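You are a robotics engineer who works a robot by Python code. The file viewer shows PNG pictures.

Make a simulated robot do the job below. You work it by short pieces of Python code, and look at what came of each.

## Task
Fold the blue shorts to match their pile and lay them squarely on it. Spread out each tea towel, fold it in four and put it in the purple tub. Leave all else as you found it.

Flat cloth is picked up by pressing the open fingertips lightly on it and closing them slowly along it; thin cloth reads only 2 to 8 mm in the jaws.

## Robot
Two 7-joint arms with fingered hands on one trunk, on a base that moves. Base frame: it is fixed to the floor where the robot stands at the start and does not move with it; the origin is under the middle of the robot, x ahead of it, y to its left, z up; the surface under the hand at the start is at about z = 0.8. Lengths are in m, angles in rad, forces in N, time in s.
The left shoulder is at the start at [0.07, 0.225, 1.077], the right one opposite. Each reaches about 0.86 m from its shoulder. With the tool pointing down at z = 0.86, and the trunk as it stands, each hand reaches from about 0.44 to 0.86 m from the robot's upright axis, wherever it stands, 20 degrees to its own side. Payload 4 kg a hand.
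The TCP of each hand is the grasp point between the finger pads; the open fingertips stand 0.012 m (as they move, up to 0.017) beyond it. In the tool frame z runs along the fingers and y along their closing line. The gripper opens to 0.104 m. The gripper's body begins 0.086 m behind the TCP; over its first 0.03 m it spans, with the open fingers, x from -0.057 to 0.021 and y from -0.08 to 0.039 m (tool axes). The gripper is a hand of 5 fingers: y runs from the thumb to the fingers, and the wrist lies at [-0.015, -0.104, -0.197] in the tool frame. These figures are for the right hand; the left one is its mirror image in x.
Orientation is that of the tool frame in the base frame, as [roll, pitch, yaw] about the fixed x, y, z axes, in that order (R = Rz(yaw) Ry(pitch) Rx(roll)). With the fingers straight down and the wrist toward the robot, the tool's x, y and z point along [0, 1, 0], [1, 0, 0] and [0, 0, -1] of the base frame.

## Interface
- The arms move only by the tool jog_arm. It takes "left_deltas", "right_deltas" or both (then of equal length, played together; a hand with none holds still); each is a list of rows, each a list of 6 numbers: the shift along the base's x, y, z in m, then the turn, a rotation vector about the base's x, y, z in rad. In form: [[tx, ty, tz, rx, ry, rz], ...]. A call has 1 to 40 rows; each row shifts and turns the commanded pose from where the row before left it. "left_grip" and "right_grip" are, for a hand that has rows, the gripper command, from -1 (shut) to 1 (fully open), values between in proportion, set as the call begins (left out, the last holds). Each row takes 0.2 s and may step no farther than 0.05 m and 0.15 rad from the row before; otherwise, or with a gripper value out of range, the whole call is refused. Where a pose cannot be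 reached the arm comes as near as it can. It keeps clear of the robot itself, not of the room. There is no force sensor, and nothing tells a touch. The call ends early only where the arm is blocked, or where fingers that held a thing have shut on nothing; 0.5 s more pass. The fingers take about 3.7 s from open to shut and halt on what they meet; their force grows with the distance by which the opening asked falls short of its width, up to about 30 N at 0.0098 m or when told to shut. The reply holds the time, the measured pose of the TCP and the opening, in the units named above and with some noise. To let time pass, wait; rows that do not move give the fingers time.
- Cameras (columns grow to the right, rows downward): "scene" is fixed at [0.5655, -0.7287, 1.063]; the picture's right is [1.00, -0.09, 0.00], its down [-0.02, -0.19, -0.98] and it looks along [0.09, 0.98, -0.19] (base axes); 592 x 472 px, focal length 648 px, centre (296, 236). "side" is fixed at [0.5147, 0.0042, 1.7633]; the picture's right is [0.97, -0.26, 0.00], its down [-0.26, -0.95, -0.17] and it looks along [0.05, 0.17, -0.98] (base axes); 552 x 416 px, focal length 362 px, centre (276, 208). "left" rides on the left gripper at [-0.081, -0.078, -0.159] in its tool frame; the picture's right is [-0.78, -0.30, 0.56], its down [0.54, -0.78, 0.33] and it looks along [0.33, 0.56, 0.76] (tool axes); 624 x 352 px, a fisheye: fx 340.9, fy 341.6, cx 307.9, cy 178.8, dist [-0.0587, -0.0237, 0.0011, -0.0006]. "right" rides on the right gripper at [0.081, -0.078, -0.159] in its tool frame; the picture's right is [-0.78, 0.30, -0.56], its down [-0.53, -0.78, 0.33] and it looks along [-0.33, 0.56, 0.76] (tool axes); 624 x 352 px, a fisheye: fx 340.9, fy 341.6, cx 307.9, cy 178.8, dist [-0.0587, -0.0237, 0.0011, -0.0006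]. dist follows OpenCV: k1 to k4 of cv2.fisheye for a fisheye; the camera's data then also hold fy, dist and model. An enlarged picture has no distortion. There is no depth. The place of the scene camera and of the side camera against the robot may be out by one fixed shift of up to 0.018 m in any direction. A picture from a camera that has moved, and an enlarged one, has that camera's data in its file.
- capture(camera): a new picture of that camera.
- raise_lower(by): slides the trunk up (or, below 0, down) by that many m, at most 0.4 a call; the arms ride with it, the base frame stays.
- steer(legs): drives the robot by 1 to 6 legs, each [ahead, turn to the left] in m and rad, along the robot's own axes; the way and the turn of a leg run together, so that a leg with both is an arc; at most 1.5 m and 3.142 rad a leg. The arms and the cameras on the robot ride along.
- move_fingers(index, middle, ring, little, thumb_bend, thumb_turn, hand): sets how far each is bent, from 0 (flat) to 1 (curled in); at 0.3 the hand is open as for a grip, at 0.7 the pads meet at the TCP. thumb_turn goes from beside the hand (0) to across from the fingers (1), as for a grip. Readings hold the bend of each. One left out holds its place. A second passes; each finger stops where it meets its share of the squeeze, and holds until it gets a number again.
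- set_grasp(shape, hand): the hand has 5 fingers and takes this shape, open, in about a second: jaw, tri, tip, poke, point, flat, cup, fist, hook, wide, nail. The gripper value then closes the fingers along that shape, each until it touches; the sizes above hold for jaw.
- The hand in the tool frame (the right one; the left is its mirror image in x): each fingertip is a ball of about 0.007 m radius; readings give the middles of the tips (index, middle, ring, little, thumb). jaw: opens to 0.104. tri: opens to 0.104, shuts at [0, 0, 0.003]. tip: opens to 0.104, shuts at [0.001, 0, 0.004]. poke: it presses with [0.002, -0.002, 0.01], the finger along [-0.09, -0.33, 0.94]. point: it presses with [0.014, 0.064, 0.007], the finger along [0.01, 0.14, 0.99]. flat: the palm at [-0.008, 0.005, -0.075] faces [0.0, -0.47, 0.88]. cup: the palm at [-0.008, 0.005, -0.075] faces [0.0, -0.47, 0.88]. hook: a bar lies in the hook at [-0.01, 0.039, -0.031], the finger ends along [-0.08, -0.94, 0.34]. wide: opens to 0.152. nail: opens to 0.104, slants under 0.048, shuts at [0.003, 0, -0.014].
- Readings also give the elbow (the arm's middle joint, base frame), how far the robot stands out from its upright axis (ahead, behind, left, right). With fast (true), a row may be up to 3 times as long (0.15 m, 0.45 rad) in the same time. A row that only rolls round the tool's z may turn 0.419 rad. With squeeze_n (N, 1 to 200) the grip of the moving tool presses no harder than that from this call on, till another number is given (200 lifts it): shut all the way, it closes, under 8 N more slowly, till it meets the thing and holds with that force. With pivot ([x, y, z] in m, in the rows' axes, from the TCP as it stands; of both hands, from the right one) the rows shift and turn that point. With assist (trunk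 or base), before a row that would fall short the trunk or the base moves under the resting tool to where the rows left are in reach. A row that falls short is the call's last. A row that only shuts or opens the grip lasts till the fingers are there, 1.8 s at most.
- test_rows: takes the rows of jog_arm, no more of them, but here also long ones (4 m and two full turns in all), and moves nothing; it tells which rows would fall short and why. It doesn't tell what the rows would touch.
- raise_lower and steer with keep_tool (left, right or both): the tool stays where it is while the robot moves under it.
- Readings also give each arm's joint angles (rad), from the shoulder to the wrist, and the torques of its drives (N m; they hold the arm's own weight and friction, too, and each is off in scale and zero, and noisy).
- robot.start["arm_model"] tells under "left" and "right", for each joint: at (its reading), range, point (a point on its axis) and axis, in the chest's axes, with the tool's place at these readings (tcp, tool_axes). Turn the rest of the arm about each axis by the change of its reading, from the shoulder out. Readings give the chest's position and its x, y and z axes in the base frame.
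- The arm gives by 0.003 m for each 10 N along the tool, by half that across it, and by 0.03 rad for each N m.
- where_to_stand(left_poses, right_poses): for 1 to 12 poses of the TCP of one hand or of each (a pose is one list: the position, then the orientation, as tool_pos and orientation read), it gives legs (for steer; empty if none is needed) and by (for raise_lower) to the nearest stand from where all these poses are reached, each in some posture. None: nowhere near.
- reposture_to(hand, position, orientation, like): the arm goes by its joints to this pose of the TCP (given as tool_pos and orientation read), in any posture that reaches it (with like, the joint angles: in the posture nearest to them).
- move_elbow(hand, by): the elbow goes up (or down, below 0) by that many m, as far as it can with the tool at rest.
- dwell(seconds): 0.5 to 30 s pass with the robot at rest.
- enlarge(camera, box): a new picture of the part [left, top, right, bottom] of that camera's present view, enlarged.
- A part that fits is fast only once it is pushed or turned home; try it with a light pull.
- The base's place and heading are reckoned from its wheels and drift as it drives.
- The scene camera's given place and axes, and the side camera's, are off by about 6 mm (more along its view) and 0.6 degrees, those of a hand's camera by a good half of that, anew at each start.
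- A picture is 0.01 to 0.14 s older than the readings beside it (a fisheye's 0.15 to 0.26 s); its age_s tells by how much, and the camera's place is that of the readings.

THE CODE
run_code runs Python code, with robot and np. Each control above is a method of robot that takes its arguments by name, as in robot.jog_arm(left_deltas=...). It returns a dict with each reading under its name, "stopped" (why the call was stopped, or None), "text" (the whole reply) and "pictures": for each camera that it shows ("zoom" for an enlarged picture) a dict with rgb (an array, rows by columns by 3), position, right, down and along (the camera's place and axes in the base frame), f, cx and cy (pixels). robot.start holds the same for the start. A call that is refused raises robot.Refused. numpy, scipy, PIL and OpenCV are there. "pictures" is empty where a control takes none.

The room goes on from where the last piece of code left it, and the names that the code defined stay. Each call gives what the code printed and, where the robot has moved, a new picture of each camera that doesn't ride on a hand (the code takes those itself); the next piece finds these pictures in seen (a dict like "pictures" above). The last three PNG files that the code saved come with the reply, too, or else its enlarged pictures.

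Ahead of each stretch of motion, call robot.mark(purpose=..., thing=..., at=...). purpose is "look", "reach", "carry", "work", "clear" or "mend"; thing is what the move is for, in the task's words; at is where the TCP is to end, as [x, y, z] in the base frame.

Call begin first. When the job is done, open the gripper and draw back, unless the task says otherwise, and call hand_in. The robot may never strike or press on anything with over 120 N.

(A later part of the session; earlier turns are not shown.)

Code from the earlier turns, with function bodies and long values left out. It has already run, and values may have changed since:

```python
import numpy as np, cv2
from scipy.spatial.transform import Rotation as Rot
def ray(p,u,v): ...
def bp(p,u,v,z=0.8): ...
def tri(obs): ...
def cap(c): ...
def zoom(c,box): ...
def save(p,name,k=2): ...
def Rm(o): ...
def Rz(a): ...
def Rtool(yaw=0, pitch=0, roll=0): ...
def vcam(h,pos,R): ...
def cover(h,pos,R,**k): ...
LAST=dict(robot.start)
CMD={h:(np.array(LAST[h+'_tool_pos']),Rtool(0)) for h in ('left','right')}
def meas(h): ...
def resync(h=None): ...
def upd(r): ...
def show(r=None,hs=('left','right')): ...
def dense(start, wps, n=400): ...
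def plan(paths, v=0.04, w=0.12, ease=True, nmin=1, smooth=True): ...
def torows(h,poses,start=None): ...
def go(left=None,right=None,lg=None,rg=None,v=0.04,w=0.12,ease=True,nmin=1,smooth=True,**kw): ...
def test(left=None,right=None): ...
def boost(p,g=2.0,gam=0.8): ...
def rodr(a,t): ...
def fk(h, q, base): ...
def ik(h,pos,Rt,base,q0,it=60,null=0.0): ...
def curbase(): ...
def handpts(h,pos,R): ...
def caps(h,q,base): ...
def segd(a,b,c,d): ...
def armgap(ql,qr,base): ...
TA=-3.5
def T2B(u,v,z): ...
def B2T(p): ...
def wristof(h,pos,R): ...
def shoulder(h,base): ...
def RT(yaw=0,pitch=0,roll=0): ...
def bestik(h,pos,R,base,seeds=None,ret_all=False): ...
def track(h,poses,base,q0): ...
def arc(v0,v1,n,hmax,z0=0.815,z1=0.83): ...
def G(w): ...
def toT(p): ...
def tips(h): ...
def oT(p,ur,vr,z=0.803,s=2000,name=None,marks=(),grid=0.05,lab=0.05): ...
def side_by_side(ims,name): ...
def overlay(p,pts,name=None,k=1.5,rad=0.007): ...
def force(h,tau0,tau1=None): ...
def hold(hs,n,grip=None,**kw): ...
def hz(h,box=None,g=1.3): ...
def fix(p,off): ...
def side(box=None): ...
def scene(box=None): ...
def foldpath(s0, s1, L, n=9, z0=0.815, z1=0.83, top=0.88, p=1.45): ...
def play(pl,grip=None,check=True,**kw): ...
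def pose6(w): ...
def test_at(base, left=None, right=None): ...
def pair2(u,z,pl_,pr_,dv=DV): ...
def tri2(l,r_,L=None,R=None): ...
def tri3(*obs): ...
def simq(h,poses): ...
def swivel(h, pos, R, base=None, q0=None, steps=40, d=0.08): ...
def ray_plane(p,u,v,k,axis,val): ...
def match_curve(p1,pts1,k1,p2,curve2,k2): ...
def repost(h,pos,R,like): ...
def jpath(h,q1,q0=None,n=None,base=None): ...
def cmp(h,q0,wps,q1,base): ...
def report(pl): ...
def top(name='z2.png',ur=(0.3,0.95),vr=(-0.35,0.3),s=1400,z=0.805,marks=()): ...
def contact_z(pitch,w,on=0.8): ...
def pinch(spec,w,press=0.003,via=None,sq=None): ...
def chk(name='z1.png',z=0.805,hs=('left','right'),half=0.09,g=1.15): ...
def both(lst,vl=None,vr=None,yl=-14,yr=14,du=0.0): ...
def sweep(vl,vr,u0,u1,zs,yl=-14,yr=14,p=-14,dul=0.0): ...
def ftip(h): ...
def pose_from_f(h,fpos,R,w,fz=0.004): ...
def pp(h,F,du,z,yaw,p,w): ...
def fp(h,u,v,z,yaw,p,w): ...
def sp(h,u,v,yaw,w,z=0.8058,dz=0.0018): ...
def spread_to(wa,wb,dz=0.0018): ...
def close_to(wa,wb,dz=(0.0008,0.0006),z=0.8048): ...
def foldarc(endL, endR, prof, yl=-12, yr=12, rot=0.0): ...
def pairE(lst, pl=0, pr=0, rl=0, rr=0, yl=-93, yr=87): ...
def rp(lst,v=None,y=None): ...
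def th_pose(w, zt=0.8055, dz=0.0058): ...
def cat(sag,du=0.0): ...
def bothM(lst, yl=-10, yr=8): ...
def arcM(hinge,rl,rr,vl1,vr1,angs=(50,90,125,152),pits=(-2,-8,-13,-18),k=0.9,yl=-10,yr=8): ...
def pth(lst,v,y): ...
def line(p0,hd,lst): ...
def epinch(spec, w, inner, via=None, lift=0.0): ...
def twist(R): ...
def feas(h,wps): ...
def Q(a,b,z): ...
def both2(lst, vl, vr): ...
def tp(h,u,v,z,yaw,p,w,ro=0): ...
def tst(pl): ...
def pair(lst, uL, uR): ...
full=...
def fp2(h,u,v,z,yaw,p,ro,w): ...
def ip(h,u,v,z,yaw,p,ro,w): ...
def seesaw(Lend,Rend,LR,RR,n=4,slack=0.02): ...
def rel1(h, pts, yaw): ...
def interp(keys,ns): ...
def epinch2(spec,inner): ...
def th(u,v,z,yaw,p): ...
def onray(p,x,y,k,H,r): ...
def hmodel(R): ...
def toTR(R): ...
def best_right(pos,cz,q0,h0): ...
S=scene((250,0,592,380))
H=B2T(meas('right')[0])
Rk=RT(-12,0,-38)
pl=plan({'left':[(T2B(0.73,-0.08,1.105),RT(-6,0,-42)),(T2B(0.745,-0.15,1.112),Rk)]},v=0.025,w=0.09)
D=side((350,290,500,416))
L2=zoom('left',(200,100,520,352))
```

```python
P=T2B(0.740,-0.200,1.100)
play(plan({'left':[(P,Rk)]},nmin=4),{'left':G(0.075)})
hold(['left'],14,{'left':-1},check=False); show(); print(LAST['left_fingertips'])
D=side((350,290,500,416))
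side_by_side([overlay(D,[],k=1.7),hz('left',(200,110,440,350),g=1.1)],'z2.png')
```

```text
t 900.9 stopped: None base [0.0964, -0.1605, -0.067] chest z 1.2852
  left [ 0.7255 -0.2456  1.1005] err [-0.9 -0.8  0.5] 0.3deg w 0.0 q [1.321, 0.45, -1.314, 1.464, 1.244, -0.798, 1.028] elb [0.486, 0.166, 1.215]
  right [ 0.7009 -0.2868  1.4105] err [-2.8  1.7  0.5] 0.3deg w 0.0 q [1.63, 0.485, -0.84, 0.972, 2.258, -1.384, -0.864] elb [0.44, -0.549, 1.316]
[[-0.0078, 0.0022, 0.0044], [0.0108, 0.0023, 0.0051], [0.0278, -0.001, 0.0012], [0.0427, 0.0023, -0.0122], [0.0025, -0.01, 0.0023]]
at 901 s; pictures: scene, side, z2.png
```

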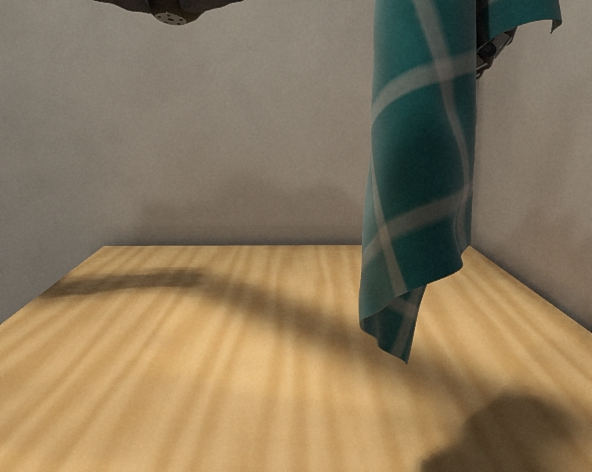

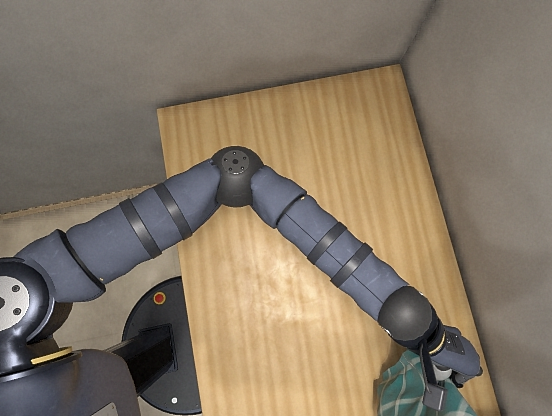

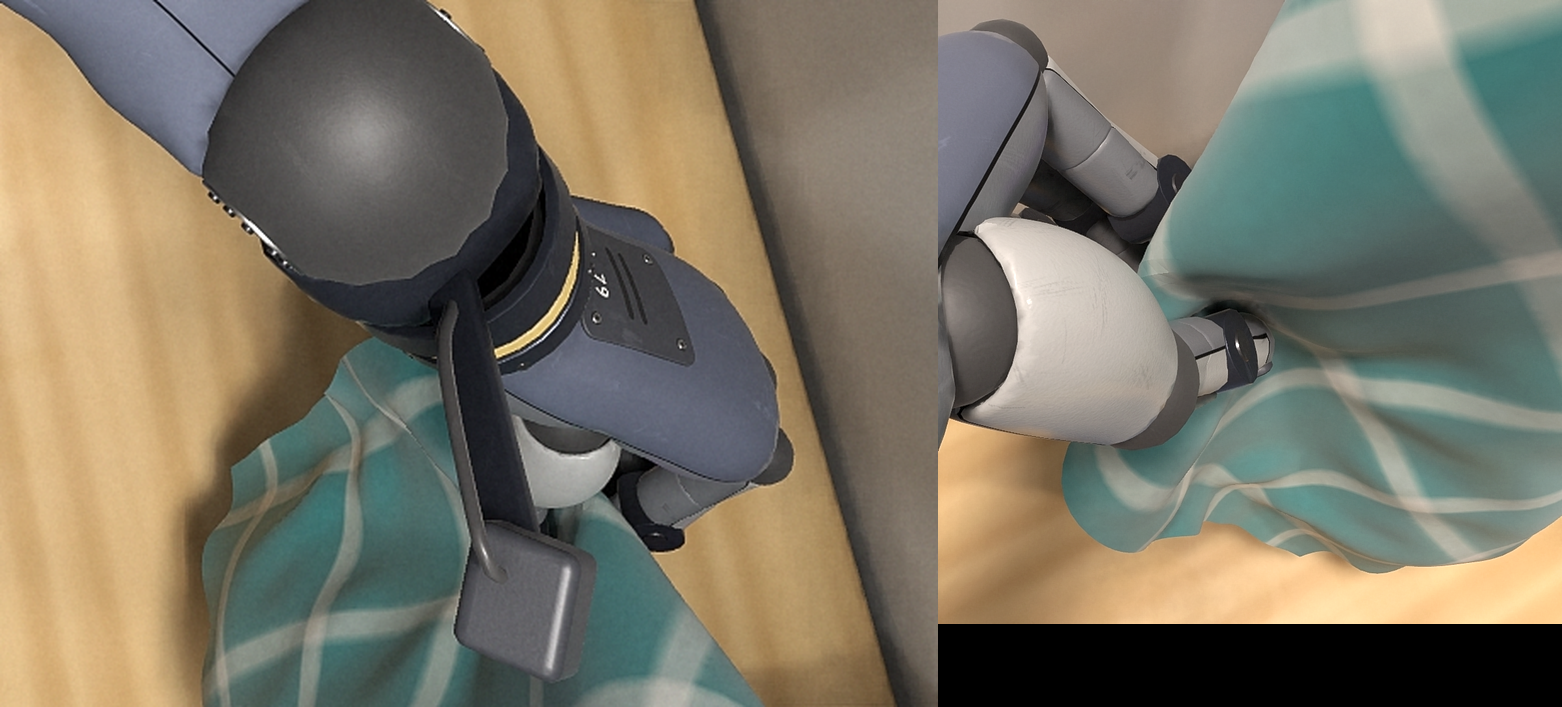

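```python
Hc=B2T(CMD['right'][0])
def arcpt(a,r=0.303,hd=88): 
    a=np.radians(a); return T2B(*(Hc+r*np.array([np.sin(a)*np.cos(np.radians(hd)),np.sin(a)*np.sin(np.radians(hd)),-np.cos(a)])))
pl=plan({'left':[(arcpt(25),RT(-8,2,-28)),(arcpt(48),RT(-4,4,-14)),(arcpt(68),RT(0,6,-2))],'right':[CMD['right']]*3},v=0.028,w=0.1); report(pl)
robot.mark(purpose='work',thing='teal tea towel, shake the tucked corner out',at=list(map(float,arcpt(68))))
play({'left':pl['left']}); upd(robot.dwell(seconds=1.0)); show(); print(LAST['right_fingertips'],LAST['left_fingertips'][4])
side_by_side([overlay(cap('left'),[],k=1.5),overlay(cap('right'),[],k=1.5)],'z2.png')
```

```text
left 13 rows; ikerr 0.0003 elbow end [0.42 0.28 1.36] minz 1.22 max v 0.28 wrist minz 1.25 q end [ 1.83  0.74 -1.33  1.62  1.23 -1.47  0.87] margin [1.14 0.89 1.24 0.8  1.63 0.54 1.9 ] max step 0.07
right 13 rows; ikerr 0.0001 elbow end [ 0.47 -0.52  1.32] minz 1.32 max v -0.52 wrist minz 1.49 q end [ 1.64  0.48 -0.84  0.94  2.26 -1.4  -0.88] margin [1.33 0.88 1.73 0.91 0.6  0.61 2.12] max step 0.0
span [0.302 0.312] gap 0.127
t 905.1 stopped: None base [0.0964, -0.1605, -0.067] chest z 1.285
  left [ 0.7294 -0.0093  1.2969] err [-1.2 -0.4  0.4] 0.2deg w 0.0 q [1.841, 0.744, -1.342, 1.623, 1.234, -1.463, 0.876] elb [0.439, 0.252, 1.358]
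  right [ 0.7009 -0.2866  1.4106] err [-2.8  1.9  0.6] 0.4deg w 0.0 q [1.632, 0.485, -0.84, 0.972, 2.258, -1.384, -0.864] elb [0.44, -0.549, 1.316]
[[0.0049, 0.0038, 0.0035], [-0.0124, 0.0037, 0.005], [-0.0276, 0.0, 0.0001], [-0.043, 0.0013, -0.0121], [-0.0028, -0.0036, 0.0044]] [0.0025, -0.01, 0.0023]
at 905 s; pictures: scene, side, z2.png
```

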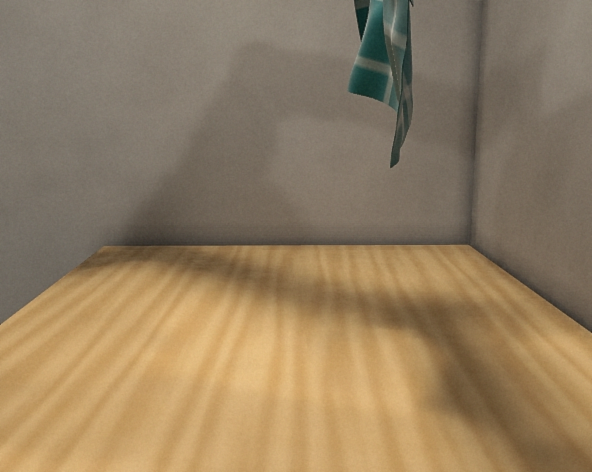

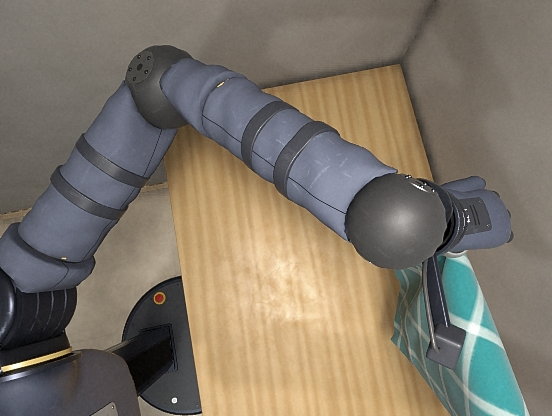

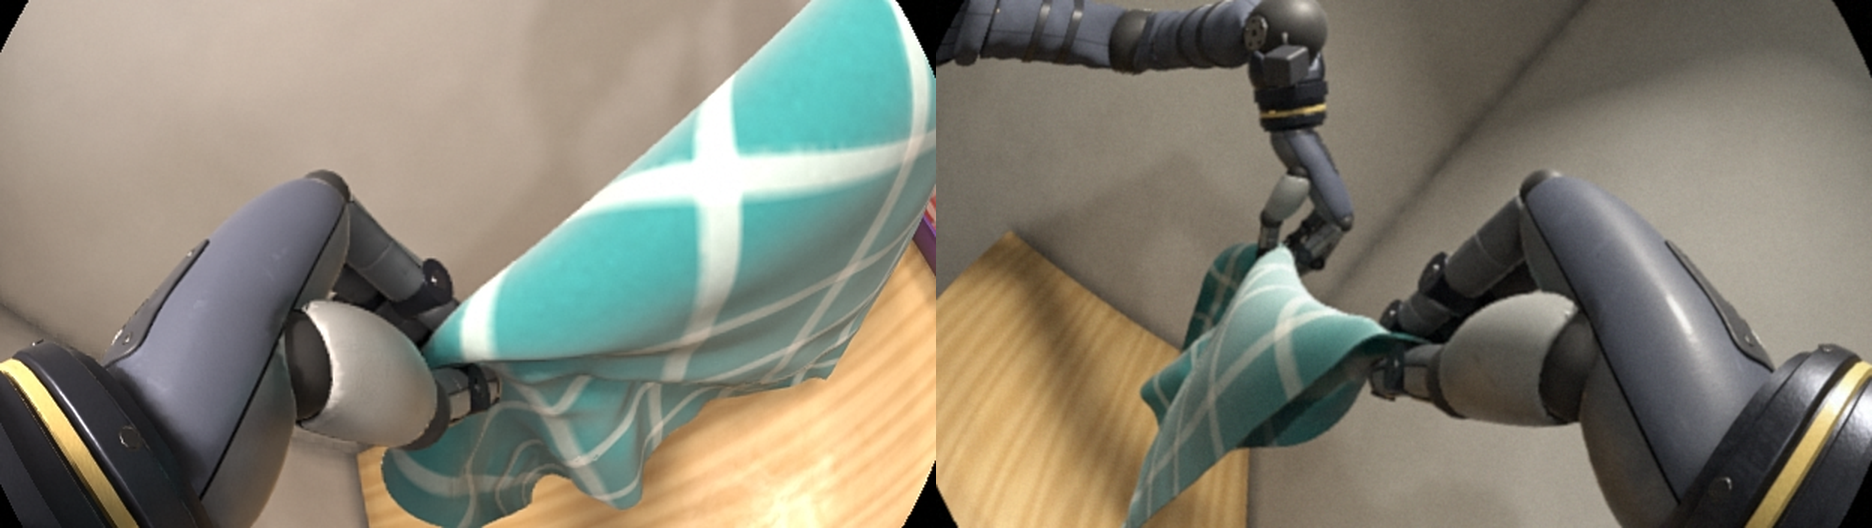

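```python
pl=plan({'left':[(arcpt(50,hd=78),RT(15,4,-14)),(arcpt(30,hd=66),RT(30,0,-30))],'right':[CMD['right']]*2},v=0.022,w=0.08); report(pl)
play({'left':pl['left']}); show()
side_by_side([overlay(cap('left'),[],k=1.5),overlay(cap('right'),[],k=1.5)],'z2.png')
S=scene((250,0,592,380)); overlay(boost(S,1.6,0.8),[],'z1.png',k=1.6)
```

```text
left 11 rows; ikerr 0.0002 elbow end [0.48 0.2  1.27] minz 1.27 max v 0.28 wrist minz 1.31 q end [ 1.51  0.48 -1.41  1.59  0.82 -1.3   1.86] margin [1.15 0.88 1.15 0.9  1.65 0.56 1.14] max step 0.11
right 11 rows; ikerr 0.0001 elbow end [ 0.47 -0.52  1.32] minz 1.32 max v -0.52 wrist minz 1.49 q end [ 1.64  0.48 -0.84  0.94  2.26 -1.4  -0.88] margin [1.33 0.88 1.73 0.91 0.6  0.61 2.12] max step 0.0
span [0.302 0.303] gap 0.082
t 908.1 stopped: None base [0.0964, -0.1605, -0.067] chest z 1.2877
  left [ 0.7724 -0.1544  1.1477] err [-1.3 -0.3  0.1] 0.1deg w 0.0 q [1.501, 0.478, -1.401, 1.593, 0.806, -1.302, 1.859] elb [0.49, 0.174, 1.27]
  right [ 0.701  -0.2867  1.4104] err [-2.7  1.8  0.4] 0.4deg w 0.0 q [1.625, 0.489, -0.84, 0.979, 2.258, -1.381, -0.866] elb [0.439, -0.55, 1.317]
at 910 s; pictures: scene, side, z2.png, z1.png
```

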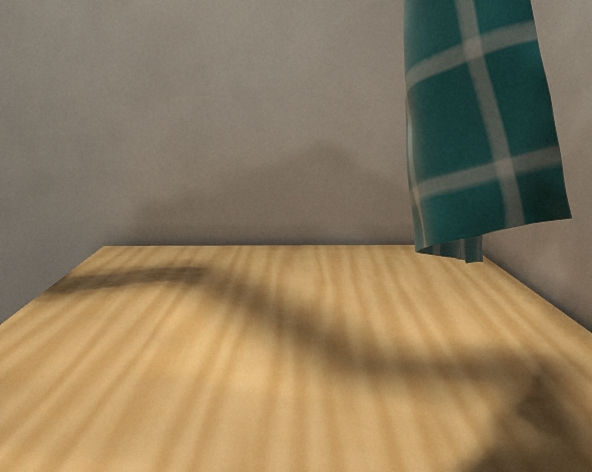

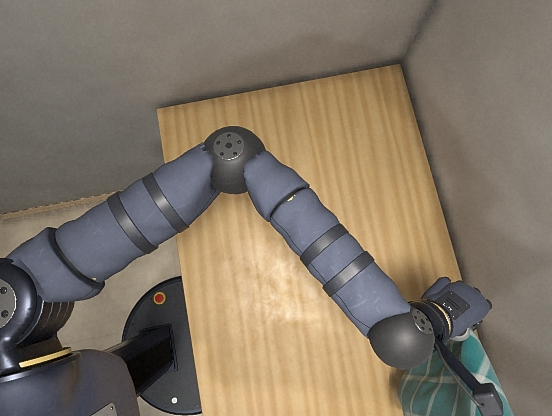

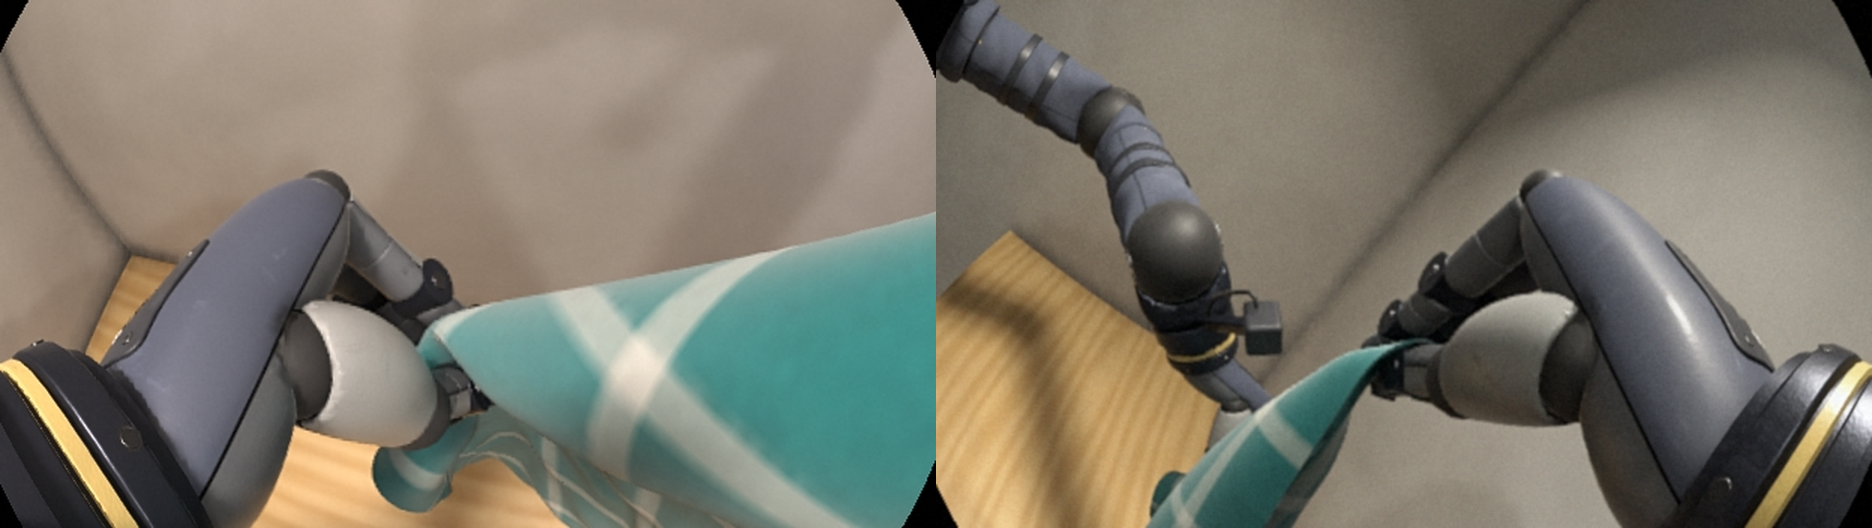

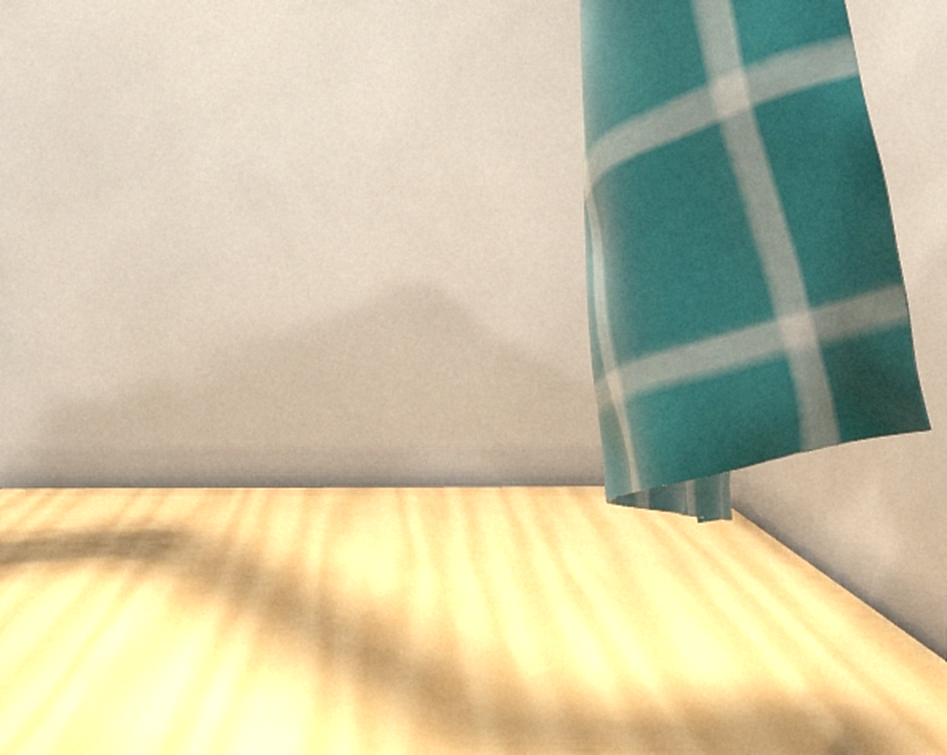

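```python
Hp=CMD['right'][0]
wl=[(arcpt(48,hd=72),RT(22,2,-20)),(arcpt(55,hd=74),RT(20,2,-18)),(arcpt(44,hd=72),RT(24,0,-25)),(arcpt(30,hd=68),RT(28,0,-36))]
wr=[(Hp,RT(55,40,-2)),(Hp,RT(15,40,-2)),(Hp,RT(-12,40,-2)),(Hp,RT(-20,40,-2))]
pl=plan({'left':wl,'right':wr},v=0.022,w=0.11); report(pl); print(tst(pl))
```

```text
left 21 rows; ikerr 0.0003 elbow end [0.47 0.22 1.26] minz 1.26 max v 0.25 wrist minz 1.3 q end [ 1.45  0.55 -1.38  1.66  0.77 -1.2   1.9 ] margin [1.28 0.9  1.17 0.85 1.77 0.65 1.1 ] max step 0.11
right 21 rows; ikerr 0.0003 elbow end [ 0.46 -0.48  1.43] minz 1.31 max v -0.48 wrist minz 1.49 q end [ 2.01  0.36 -1.46  1.71  0.64 -1.83  1.4 ] margin [0.95 0.76 1.11 0.63 0.63 0.17 1.6 ] max step 0.23
span [0.3   0.303] gap 0.084
every row is in reach
left fingertips at the last pose, as now bent (base frame): [[0.773, -0.159, 1.149], [0.767, -0.146, 1.137], [0.757, -0.133, 1.131], [0.752, -0.113, 1.132], [0.759, -0.156, 1.144]]
right fingertips at the last pose, as now bent (base fram
at 911 s; pictures: scene, side
```

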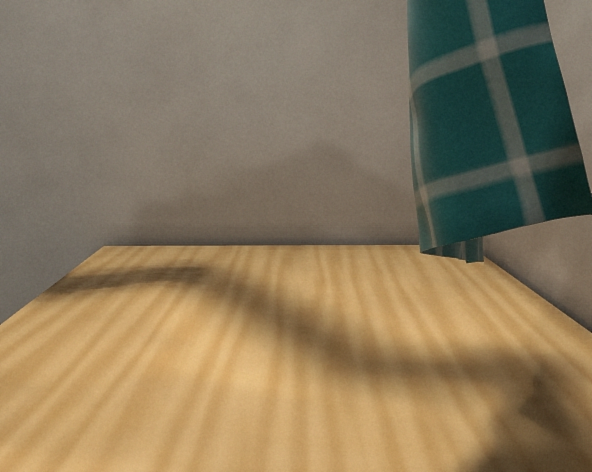

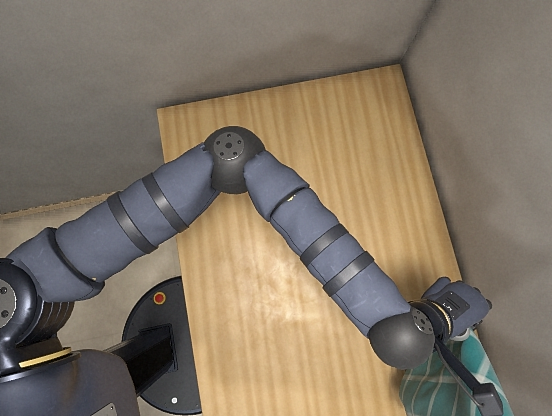

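```python
play(pl); upd(robot.dwell(seconds=1.0)); show(); print(LAST['right_fingertips'],LAST['left_fingertips'][4])
side_by_side([overlay(cap('left'),[],k=1.5),overlay(cap('right'),[],k=1.5)],'z2.png')
S=scene((250,0,592,380)); overlay(boost(S,1.6,0.8),[],'z1.png',k=1.6)
```

```text
t 916.6 stopped: None base [0.0964, -0.1605, -0.067] chest z 1.2818
  left [ 0.7679 -0.1526  1.148 ] err [-1.  -0.8  0.4] 0.2deg w 0.0 q [1.464, 0.548, -1.375, 1.669, 0.775, -1.208, 1.899] elb [0.481, 0.196, 1.254]
  right [ 0.7009 -0.2873  1.4101] err [-2.8  1.2  0.1] 0.4deg w 0.0 q [2.014, 0.356, -1.433, 1.712, 0.641, -1.845, 1.386] elb [0.43, -0.504, 1.42]
[[0.0044, 0.0058, 0.0049], [-0.0124, 0.0037, 0.005], [-0.0276, 0.0, 0.0001], [-0.043, 0.0013, -0.0121], [-0.0016, -0.0044, 0.0039]] [0.0025, -0.01, 0.0023]
at 918 s; pictures: scene, side, z2.png, z1.png
```

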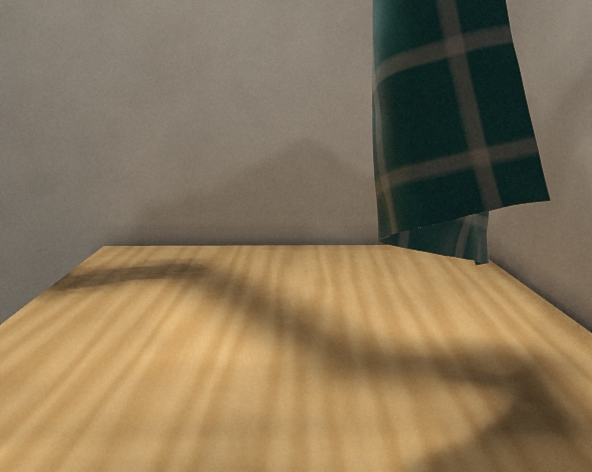

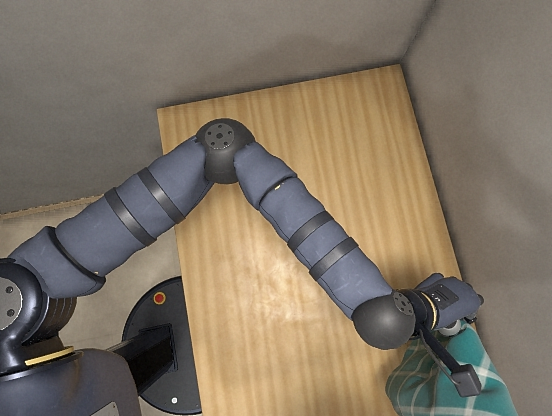

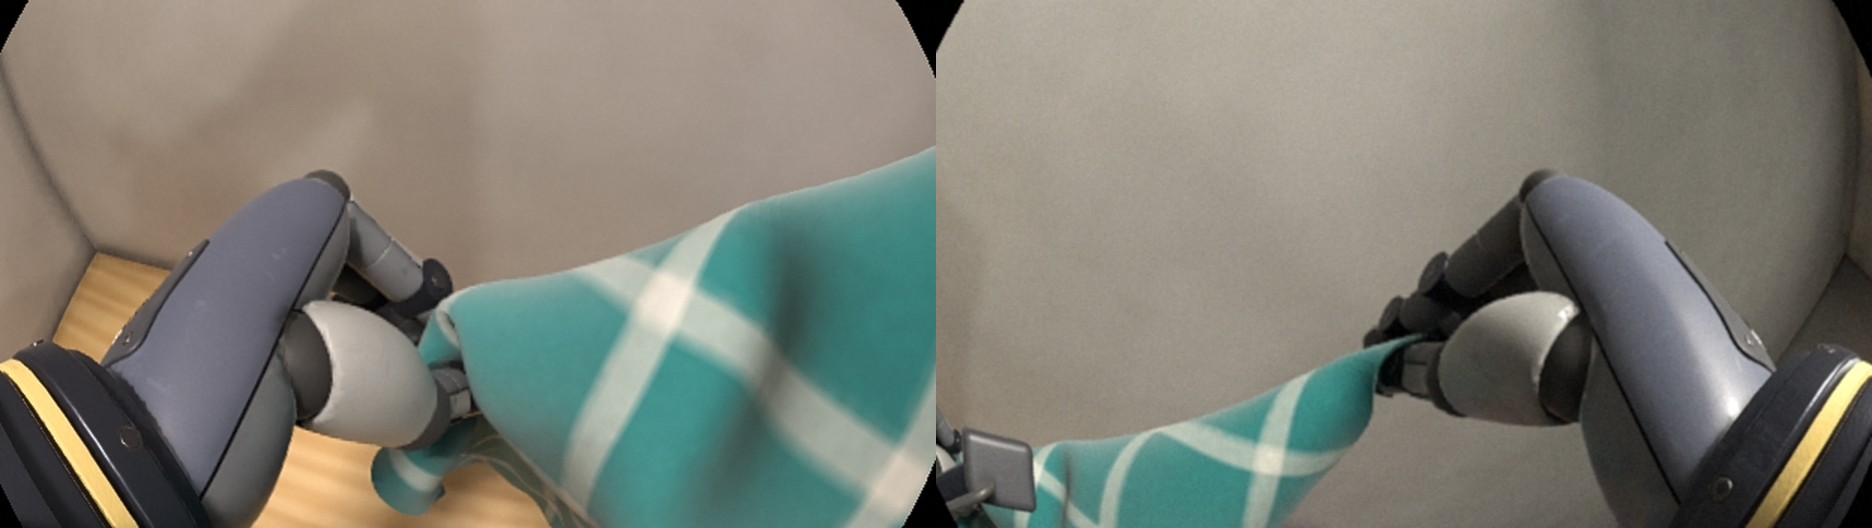

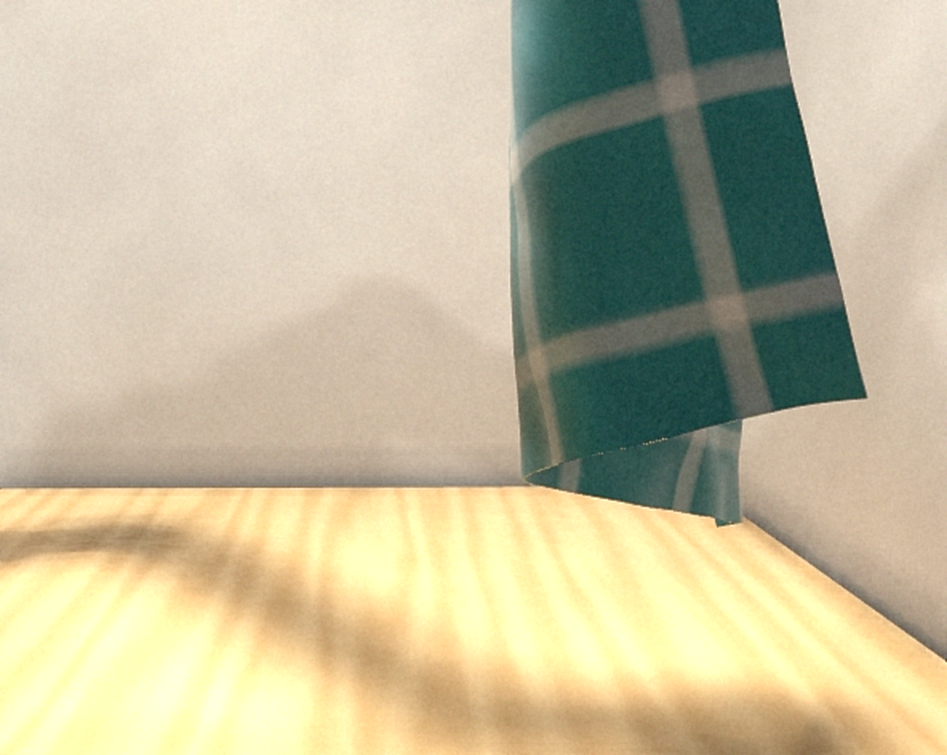

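```python
Hc=np.array([0.76,-0.27,1.41]); Hp=T2B(*Hc); RH=RT(-20,40,-2)
up=plan({'left':[(T2B(0.80,-0.065,1.195),RT(16,0,-25)),(arcpt(62,r=0.30,hd=78),RT(8,0,-15))],'right':[(T2B(0.74,-0.257,1.41),RH),(Hp,RH)]},v=0.028,w=0.1); report(up); print(tst(up))
fl=[(arcpt(42,r=0.285,hd=108),RT(30,0,-28)),(arcpt(25,r=0.297,hd=148),RT(52,0,-41))]
prev=up['left'][-1]
for p,R in fl:
    print(B2T(p).round(3),np.linalg.norm(p-prev[0]).round(3),Rot.from_matrix(R@prev[1].T).magnitude().round(3)); prev=(p,R)
full={'left':up['left']+fl,'right':up['right']+[(Hp,RH)]*2}; report(full)
```

```text
left 8 rows; ikerr 0.0 elbow end [0.47 0.21 1.34] minz 1.26 max v 0.23 wrist minz 1.31 q end [ 1.76  0.5  -1.34  1.18  1.28 -1.33  0.91] margin [1.2  0.91 1.19 0.88 1.58 0.68 1.2 ] max step 0.17
right 8 rows; ikerr 0.0001 elbow end [ 0.46 -0.49  1.41] minz 1.41 max v -0.48 wrist minz 1.49 q end [ 1.99  0.39 -1.46  1.6   0.61 -1.71  1.32] margin [0.96 0.76 1.11 0.82 2.23 0.18 1.63] max step 0.02
span [0.294 0.301] gap 0.078
every row is in reach
left fingertips at the last pose, as now bent (base frame): [[0.814, -0.07, 1.268], [0.813, -0.052, 1.262], [0.809, -0.035, 1.261], [0.81, -0.017, 1.27], [0.803, -0.061, 1.266]]
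right fingertips at the last pose, as now bent (base frame):
Traceback (most recent call last):
  File "code365", line 6, in <module>
    print(B2T(p).round(3),np.linalg.norm(p-prev[0]).round(3),Rot.from_matrix(R@prev[1].T).magnitude().round(3)); prev=(p,R)
                                                             ^^^^^^^^^^^^^^^^^^^^^^^^^^^^^^^^^^^^^^^^^^^^^^
AttributeError: 'float' object has no attribute 'round'
at 919 s; pictures: scene, side
```

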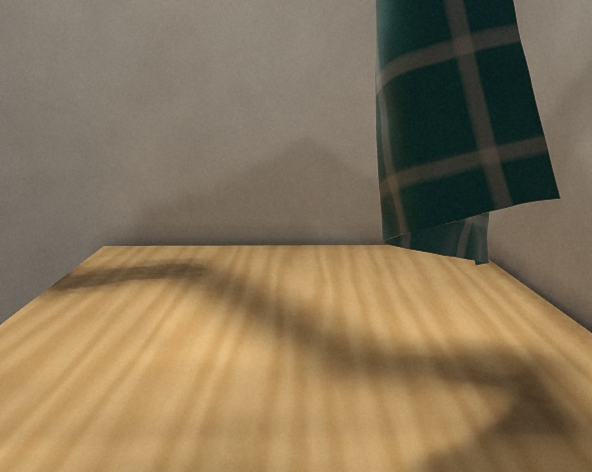

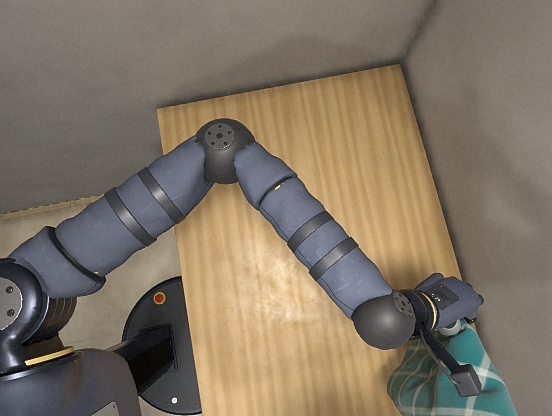

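```python
fl=[(arcpt(42,r=0.283,hd=106),RT(27,0,-27)),(arcpt(25,r=0.297,hd=148),RT(47,0,-40))]
prev=up['left'][-1]
for p,R in fl:
    print(B2T(p).round(3),round(float(np.linalg.norm(p-prev[0])),3),round(float(Rot.from_matrix(R@prev[1].T).magnitude()),3)); prev=(p,R)
full={'left':up['left']+fl,'right':up['right']+[(Hp,RH)]*2}; report(full)
print(robot.test_rows(left_deltas=torows('left',full['left']))['text'][:200])
```

```text
[ 0.708 -0.088  1.2  ] 0.149 0.392
[ 0.654 -0.203  1.141] 0.141 0.416
left 10 rows; ikerr 0.0001 elbow end [0.5  0.12 1.27] minz 1.26 max v 0.24 wrist minz 1.28 q end [ 1.53  0.23 -1.53  1.93  0.64 -1.79  2.64] margin [1.2  0.63 1.04 0.58 1.58 0.21 0.36] max step 0.97
right 10 rows; ikerr 0.0001 elbow end [ 0.46 -0.49  1.41] minz 1.41 max v -0.48 wrist minz 1.49 q end [ 1.99  0.39 -1.46  1.6   0.61 -1.71  1.32] margin [0.96 0.76 1.11 0.82 2.23 0.18 1.63] max step 0.02
span [0.283 0.301] gap 0.046
every row is in reach
left fingertips at the last pose, as now bent (base frame): [[0.646, -0.249, 1.143], [0.637, -0.239, 1.13], [0.624, -0.229, 1.122], [0.612, -0.213, 1.123], [0.632, -0.25, 1.138]]
at 919 s; pictures: scene, side
```

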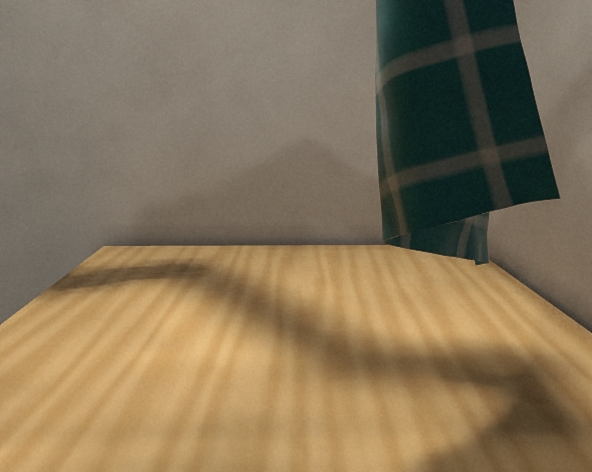

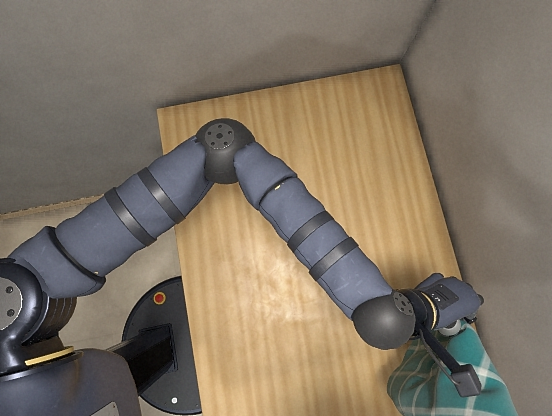

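```python
up=plan({'left':[(T2B(0.80,-0.065,1.195),RT(22,0,-32)),(arcpt(62,r=0.298,hd=78),RT(18,0,-28))],'right':[(T2B(0.74,-0.257,1.41),RH),(Hp,RH)]},v=0.028,w=0.1)
fl=[(arcpt(42,r=0.283,hd=106),RT(18,0,-38)),(arcpt(25,r=0.297,hd=146),RT(18,0,-48))]
full={'left':up['left']+fl,'right':up['right']+[(Hp,RH)]*2}; report(full)
qs,es=track('left',full['left'],curbase(),LAST['left_joint angles']); print(np.diff(qs,axis=0)[-2:].round(2))
prev=up['left'][-1]
for p,R in fl:
    print(B2T(p).round(3),round(float(np.linalg.norm(p-prev[0])),3),round(float(Rot.from_matrix(R@prev[1].T).magnitude()),3)); prev=(p,R)
```

```text
left 9 rows; ikerr 0.0001 elbow end [0.46 0.22 1.22] minz 1.22 max v 0.28 wrist minz 1.26 q end [ 1.35  0.54 -1.4   2.06  0.54 -1.2   2.22] margin [1.27 0.94 1.17 0.46 1.65 0.76 0.79] max step 0.59
right 9 rows; ikerr 0.0002 elbow end [ 0.46 -0.49  1.41] minz 1.41 max v -0.48 wrist minz 1.49 q end [ 1.99  0.39 -1.46  1.6   0.61 -1.71  1.32] margin [0.96 0.76 1.11 0.82 2.23 0.18 1.63] max step 0.03
span [0.283 0.3  ] gap 0.061
[[-0.17  0.15 -0.03  0.59 -0.25  0.07  0.56]
 [-0.18 -0.2  -0.08  0.14 -0.42 -0.03  0.43]]
[ 0.708 -0.088  1.2  ] 0.149 0.175
[ 0.656 -0.2    1.141] 0.137 0.175
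at 919 s; pictures: none, as the robot has not moved
```

```python
robot.mark(purpose='work',thing='teal tea towel, shake the corner out',at=list(map(float,fl[-1][0])))
play(up)
S0=scene()
play({'left':fl},check=False,fast=True); upd(robot.dwell(seconds=1.5)); show(); print(LAST['right_fingertips'],LAST['left_fingertips'][4])
side_by_side([overlay(cap('left'),[],k=1.5),overlay(cap('right'),[],k=1.5)],'z2.png')
S=scene((250,0,592,380)); side_by_side([overlay(boost(S0,1.6,0.8),[],k=1.0),overlay(boost(S,1.6,0.8),[],k=1.6)],'z1.png')
```

```text
t 923.6 stopped: None base [0.0964, -0.1605, -0.067] chest z 1.2847
  left [ 0.6409 -0.2402  1.1415] err [-1.6 -0.7  0.7] 0.3deg w 0.0 q [1.328, 0.534, -1.381, 2.061, 0.531, -1.22, 2.21] elb [0.476, 0.192, 1.218]
  right [ 0.7396 -0.3145  1.4105] err [-2.5  1.4  0.5] 0.4deg w 0.0 q [1.986, 0.393, -1.456, 1.618, 0.606, -1.719, 1.332] elb [0.429, -0.516, 1.413]
[[0.0044, 0.0058, 0.0049], [-0.0124, 0.0037, 0.005], [-0.0276, 0.0, 0.0001], [-0.043, 0.0013, -0.0121], [-0.0016, -0.0044, 0.0039]] [0.0025, -0.01, 0.0023]
at 925 s; pictures: scene, side, z2.png, z1.png
```

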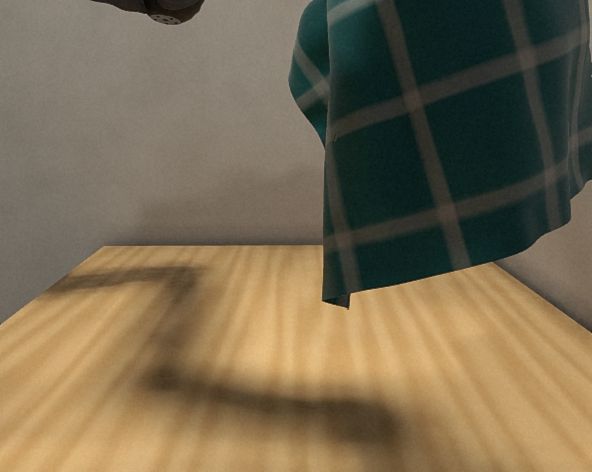

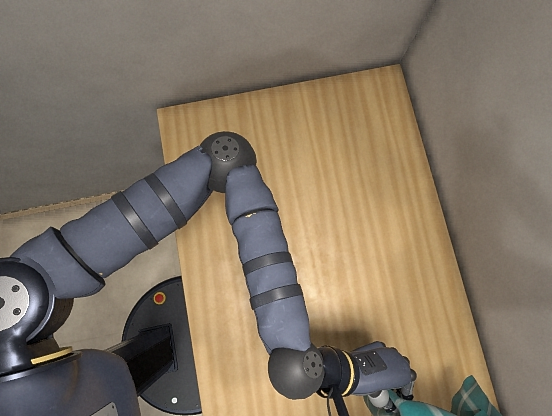

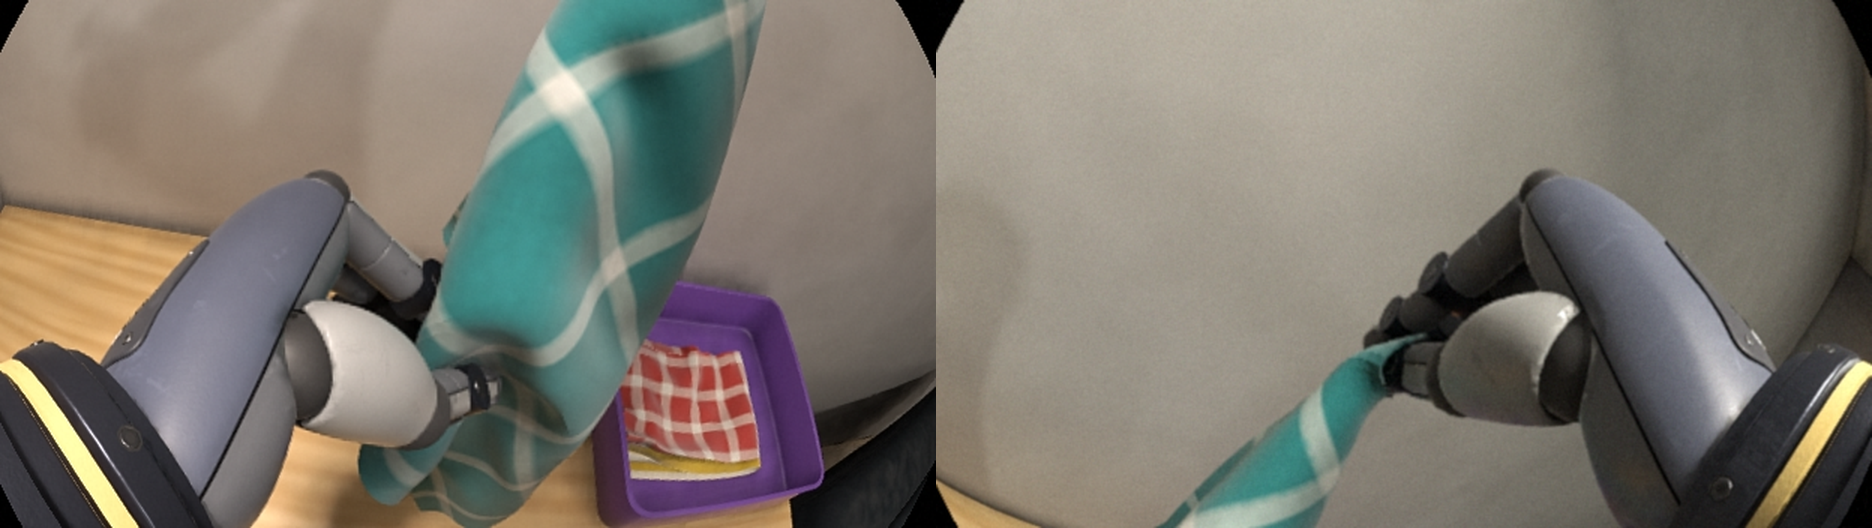

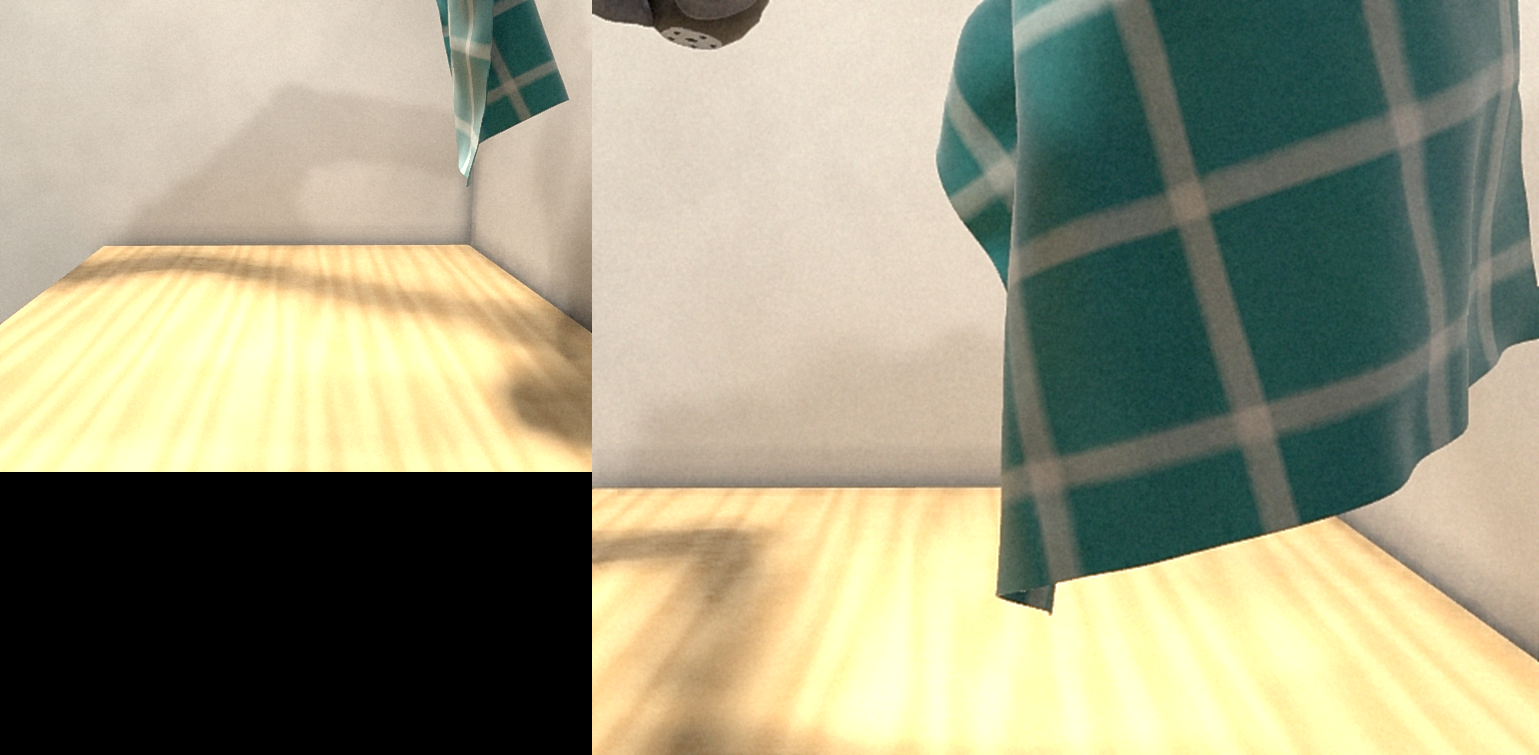

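```python
D=side((370,330,520,416)); R2=zoom('right',(100,190,340,352)); L2=zoom('left',(200,0,560,352))
side_by_side([overlay(D,[],k=1.7),overlay(boost(R2,1.4,0.85),[],k=1.5)],'z2.png'); overlay(L2,[],'z1.png',k=1.6)
```

```text
at 927 s; pictures: z2.png, z1.png
```

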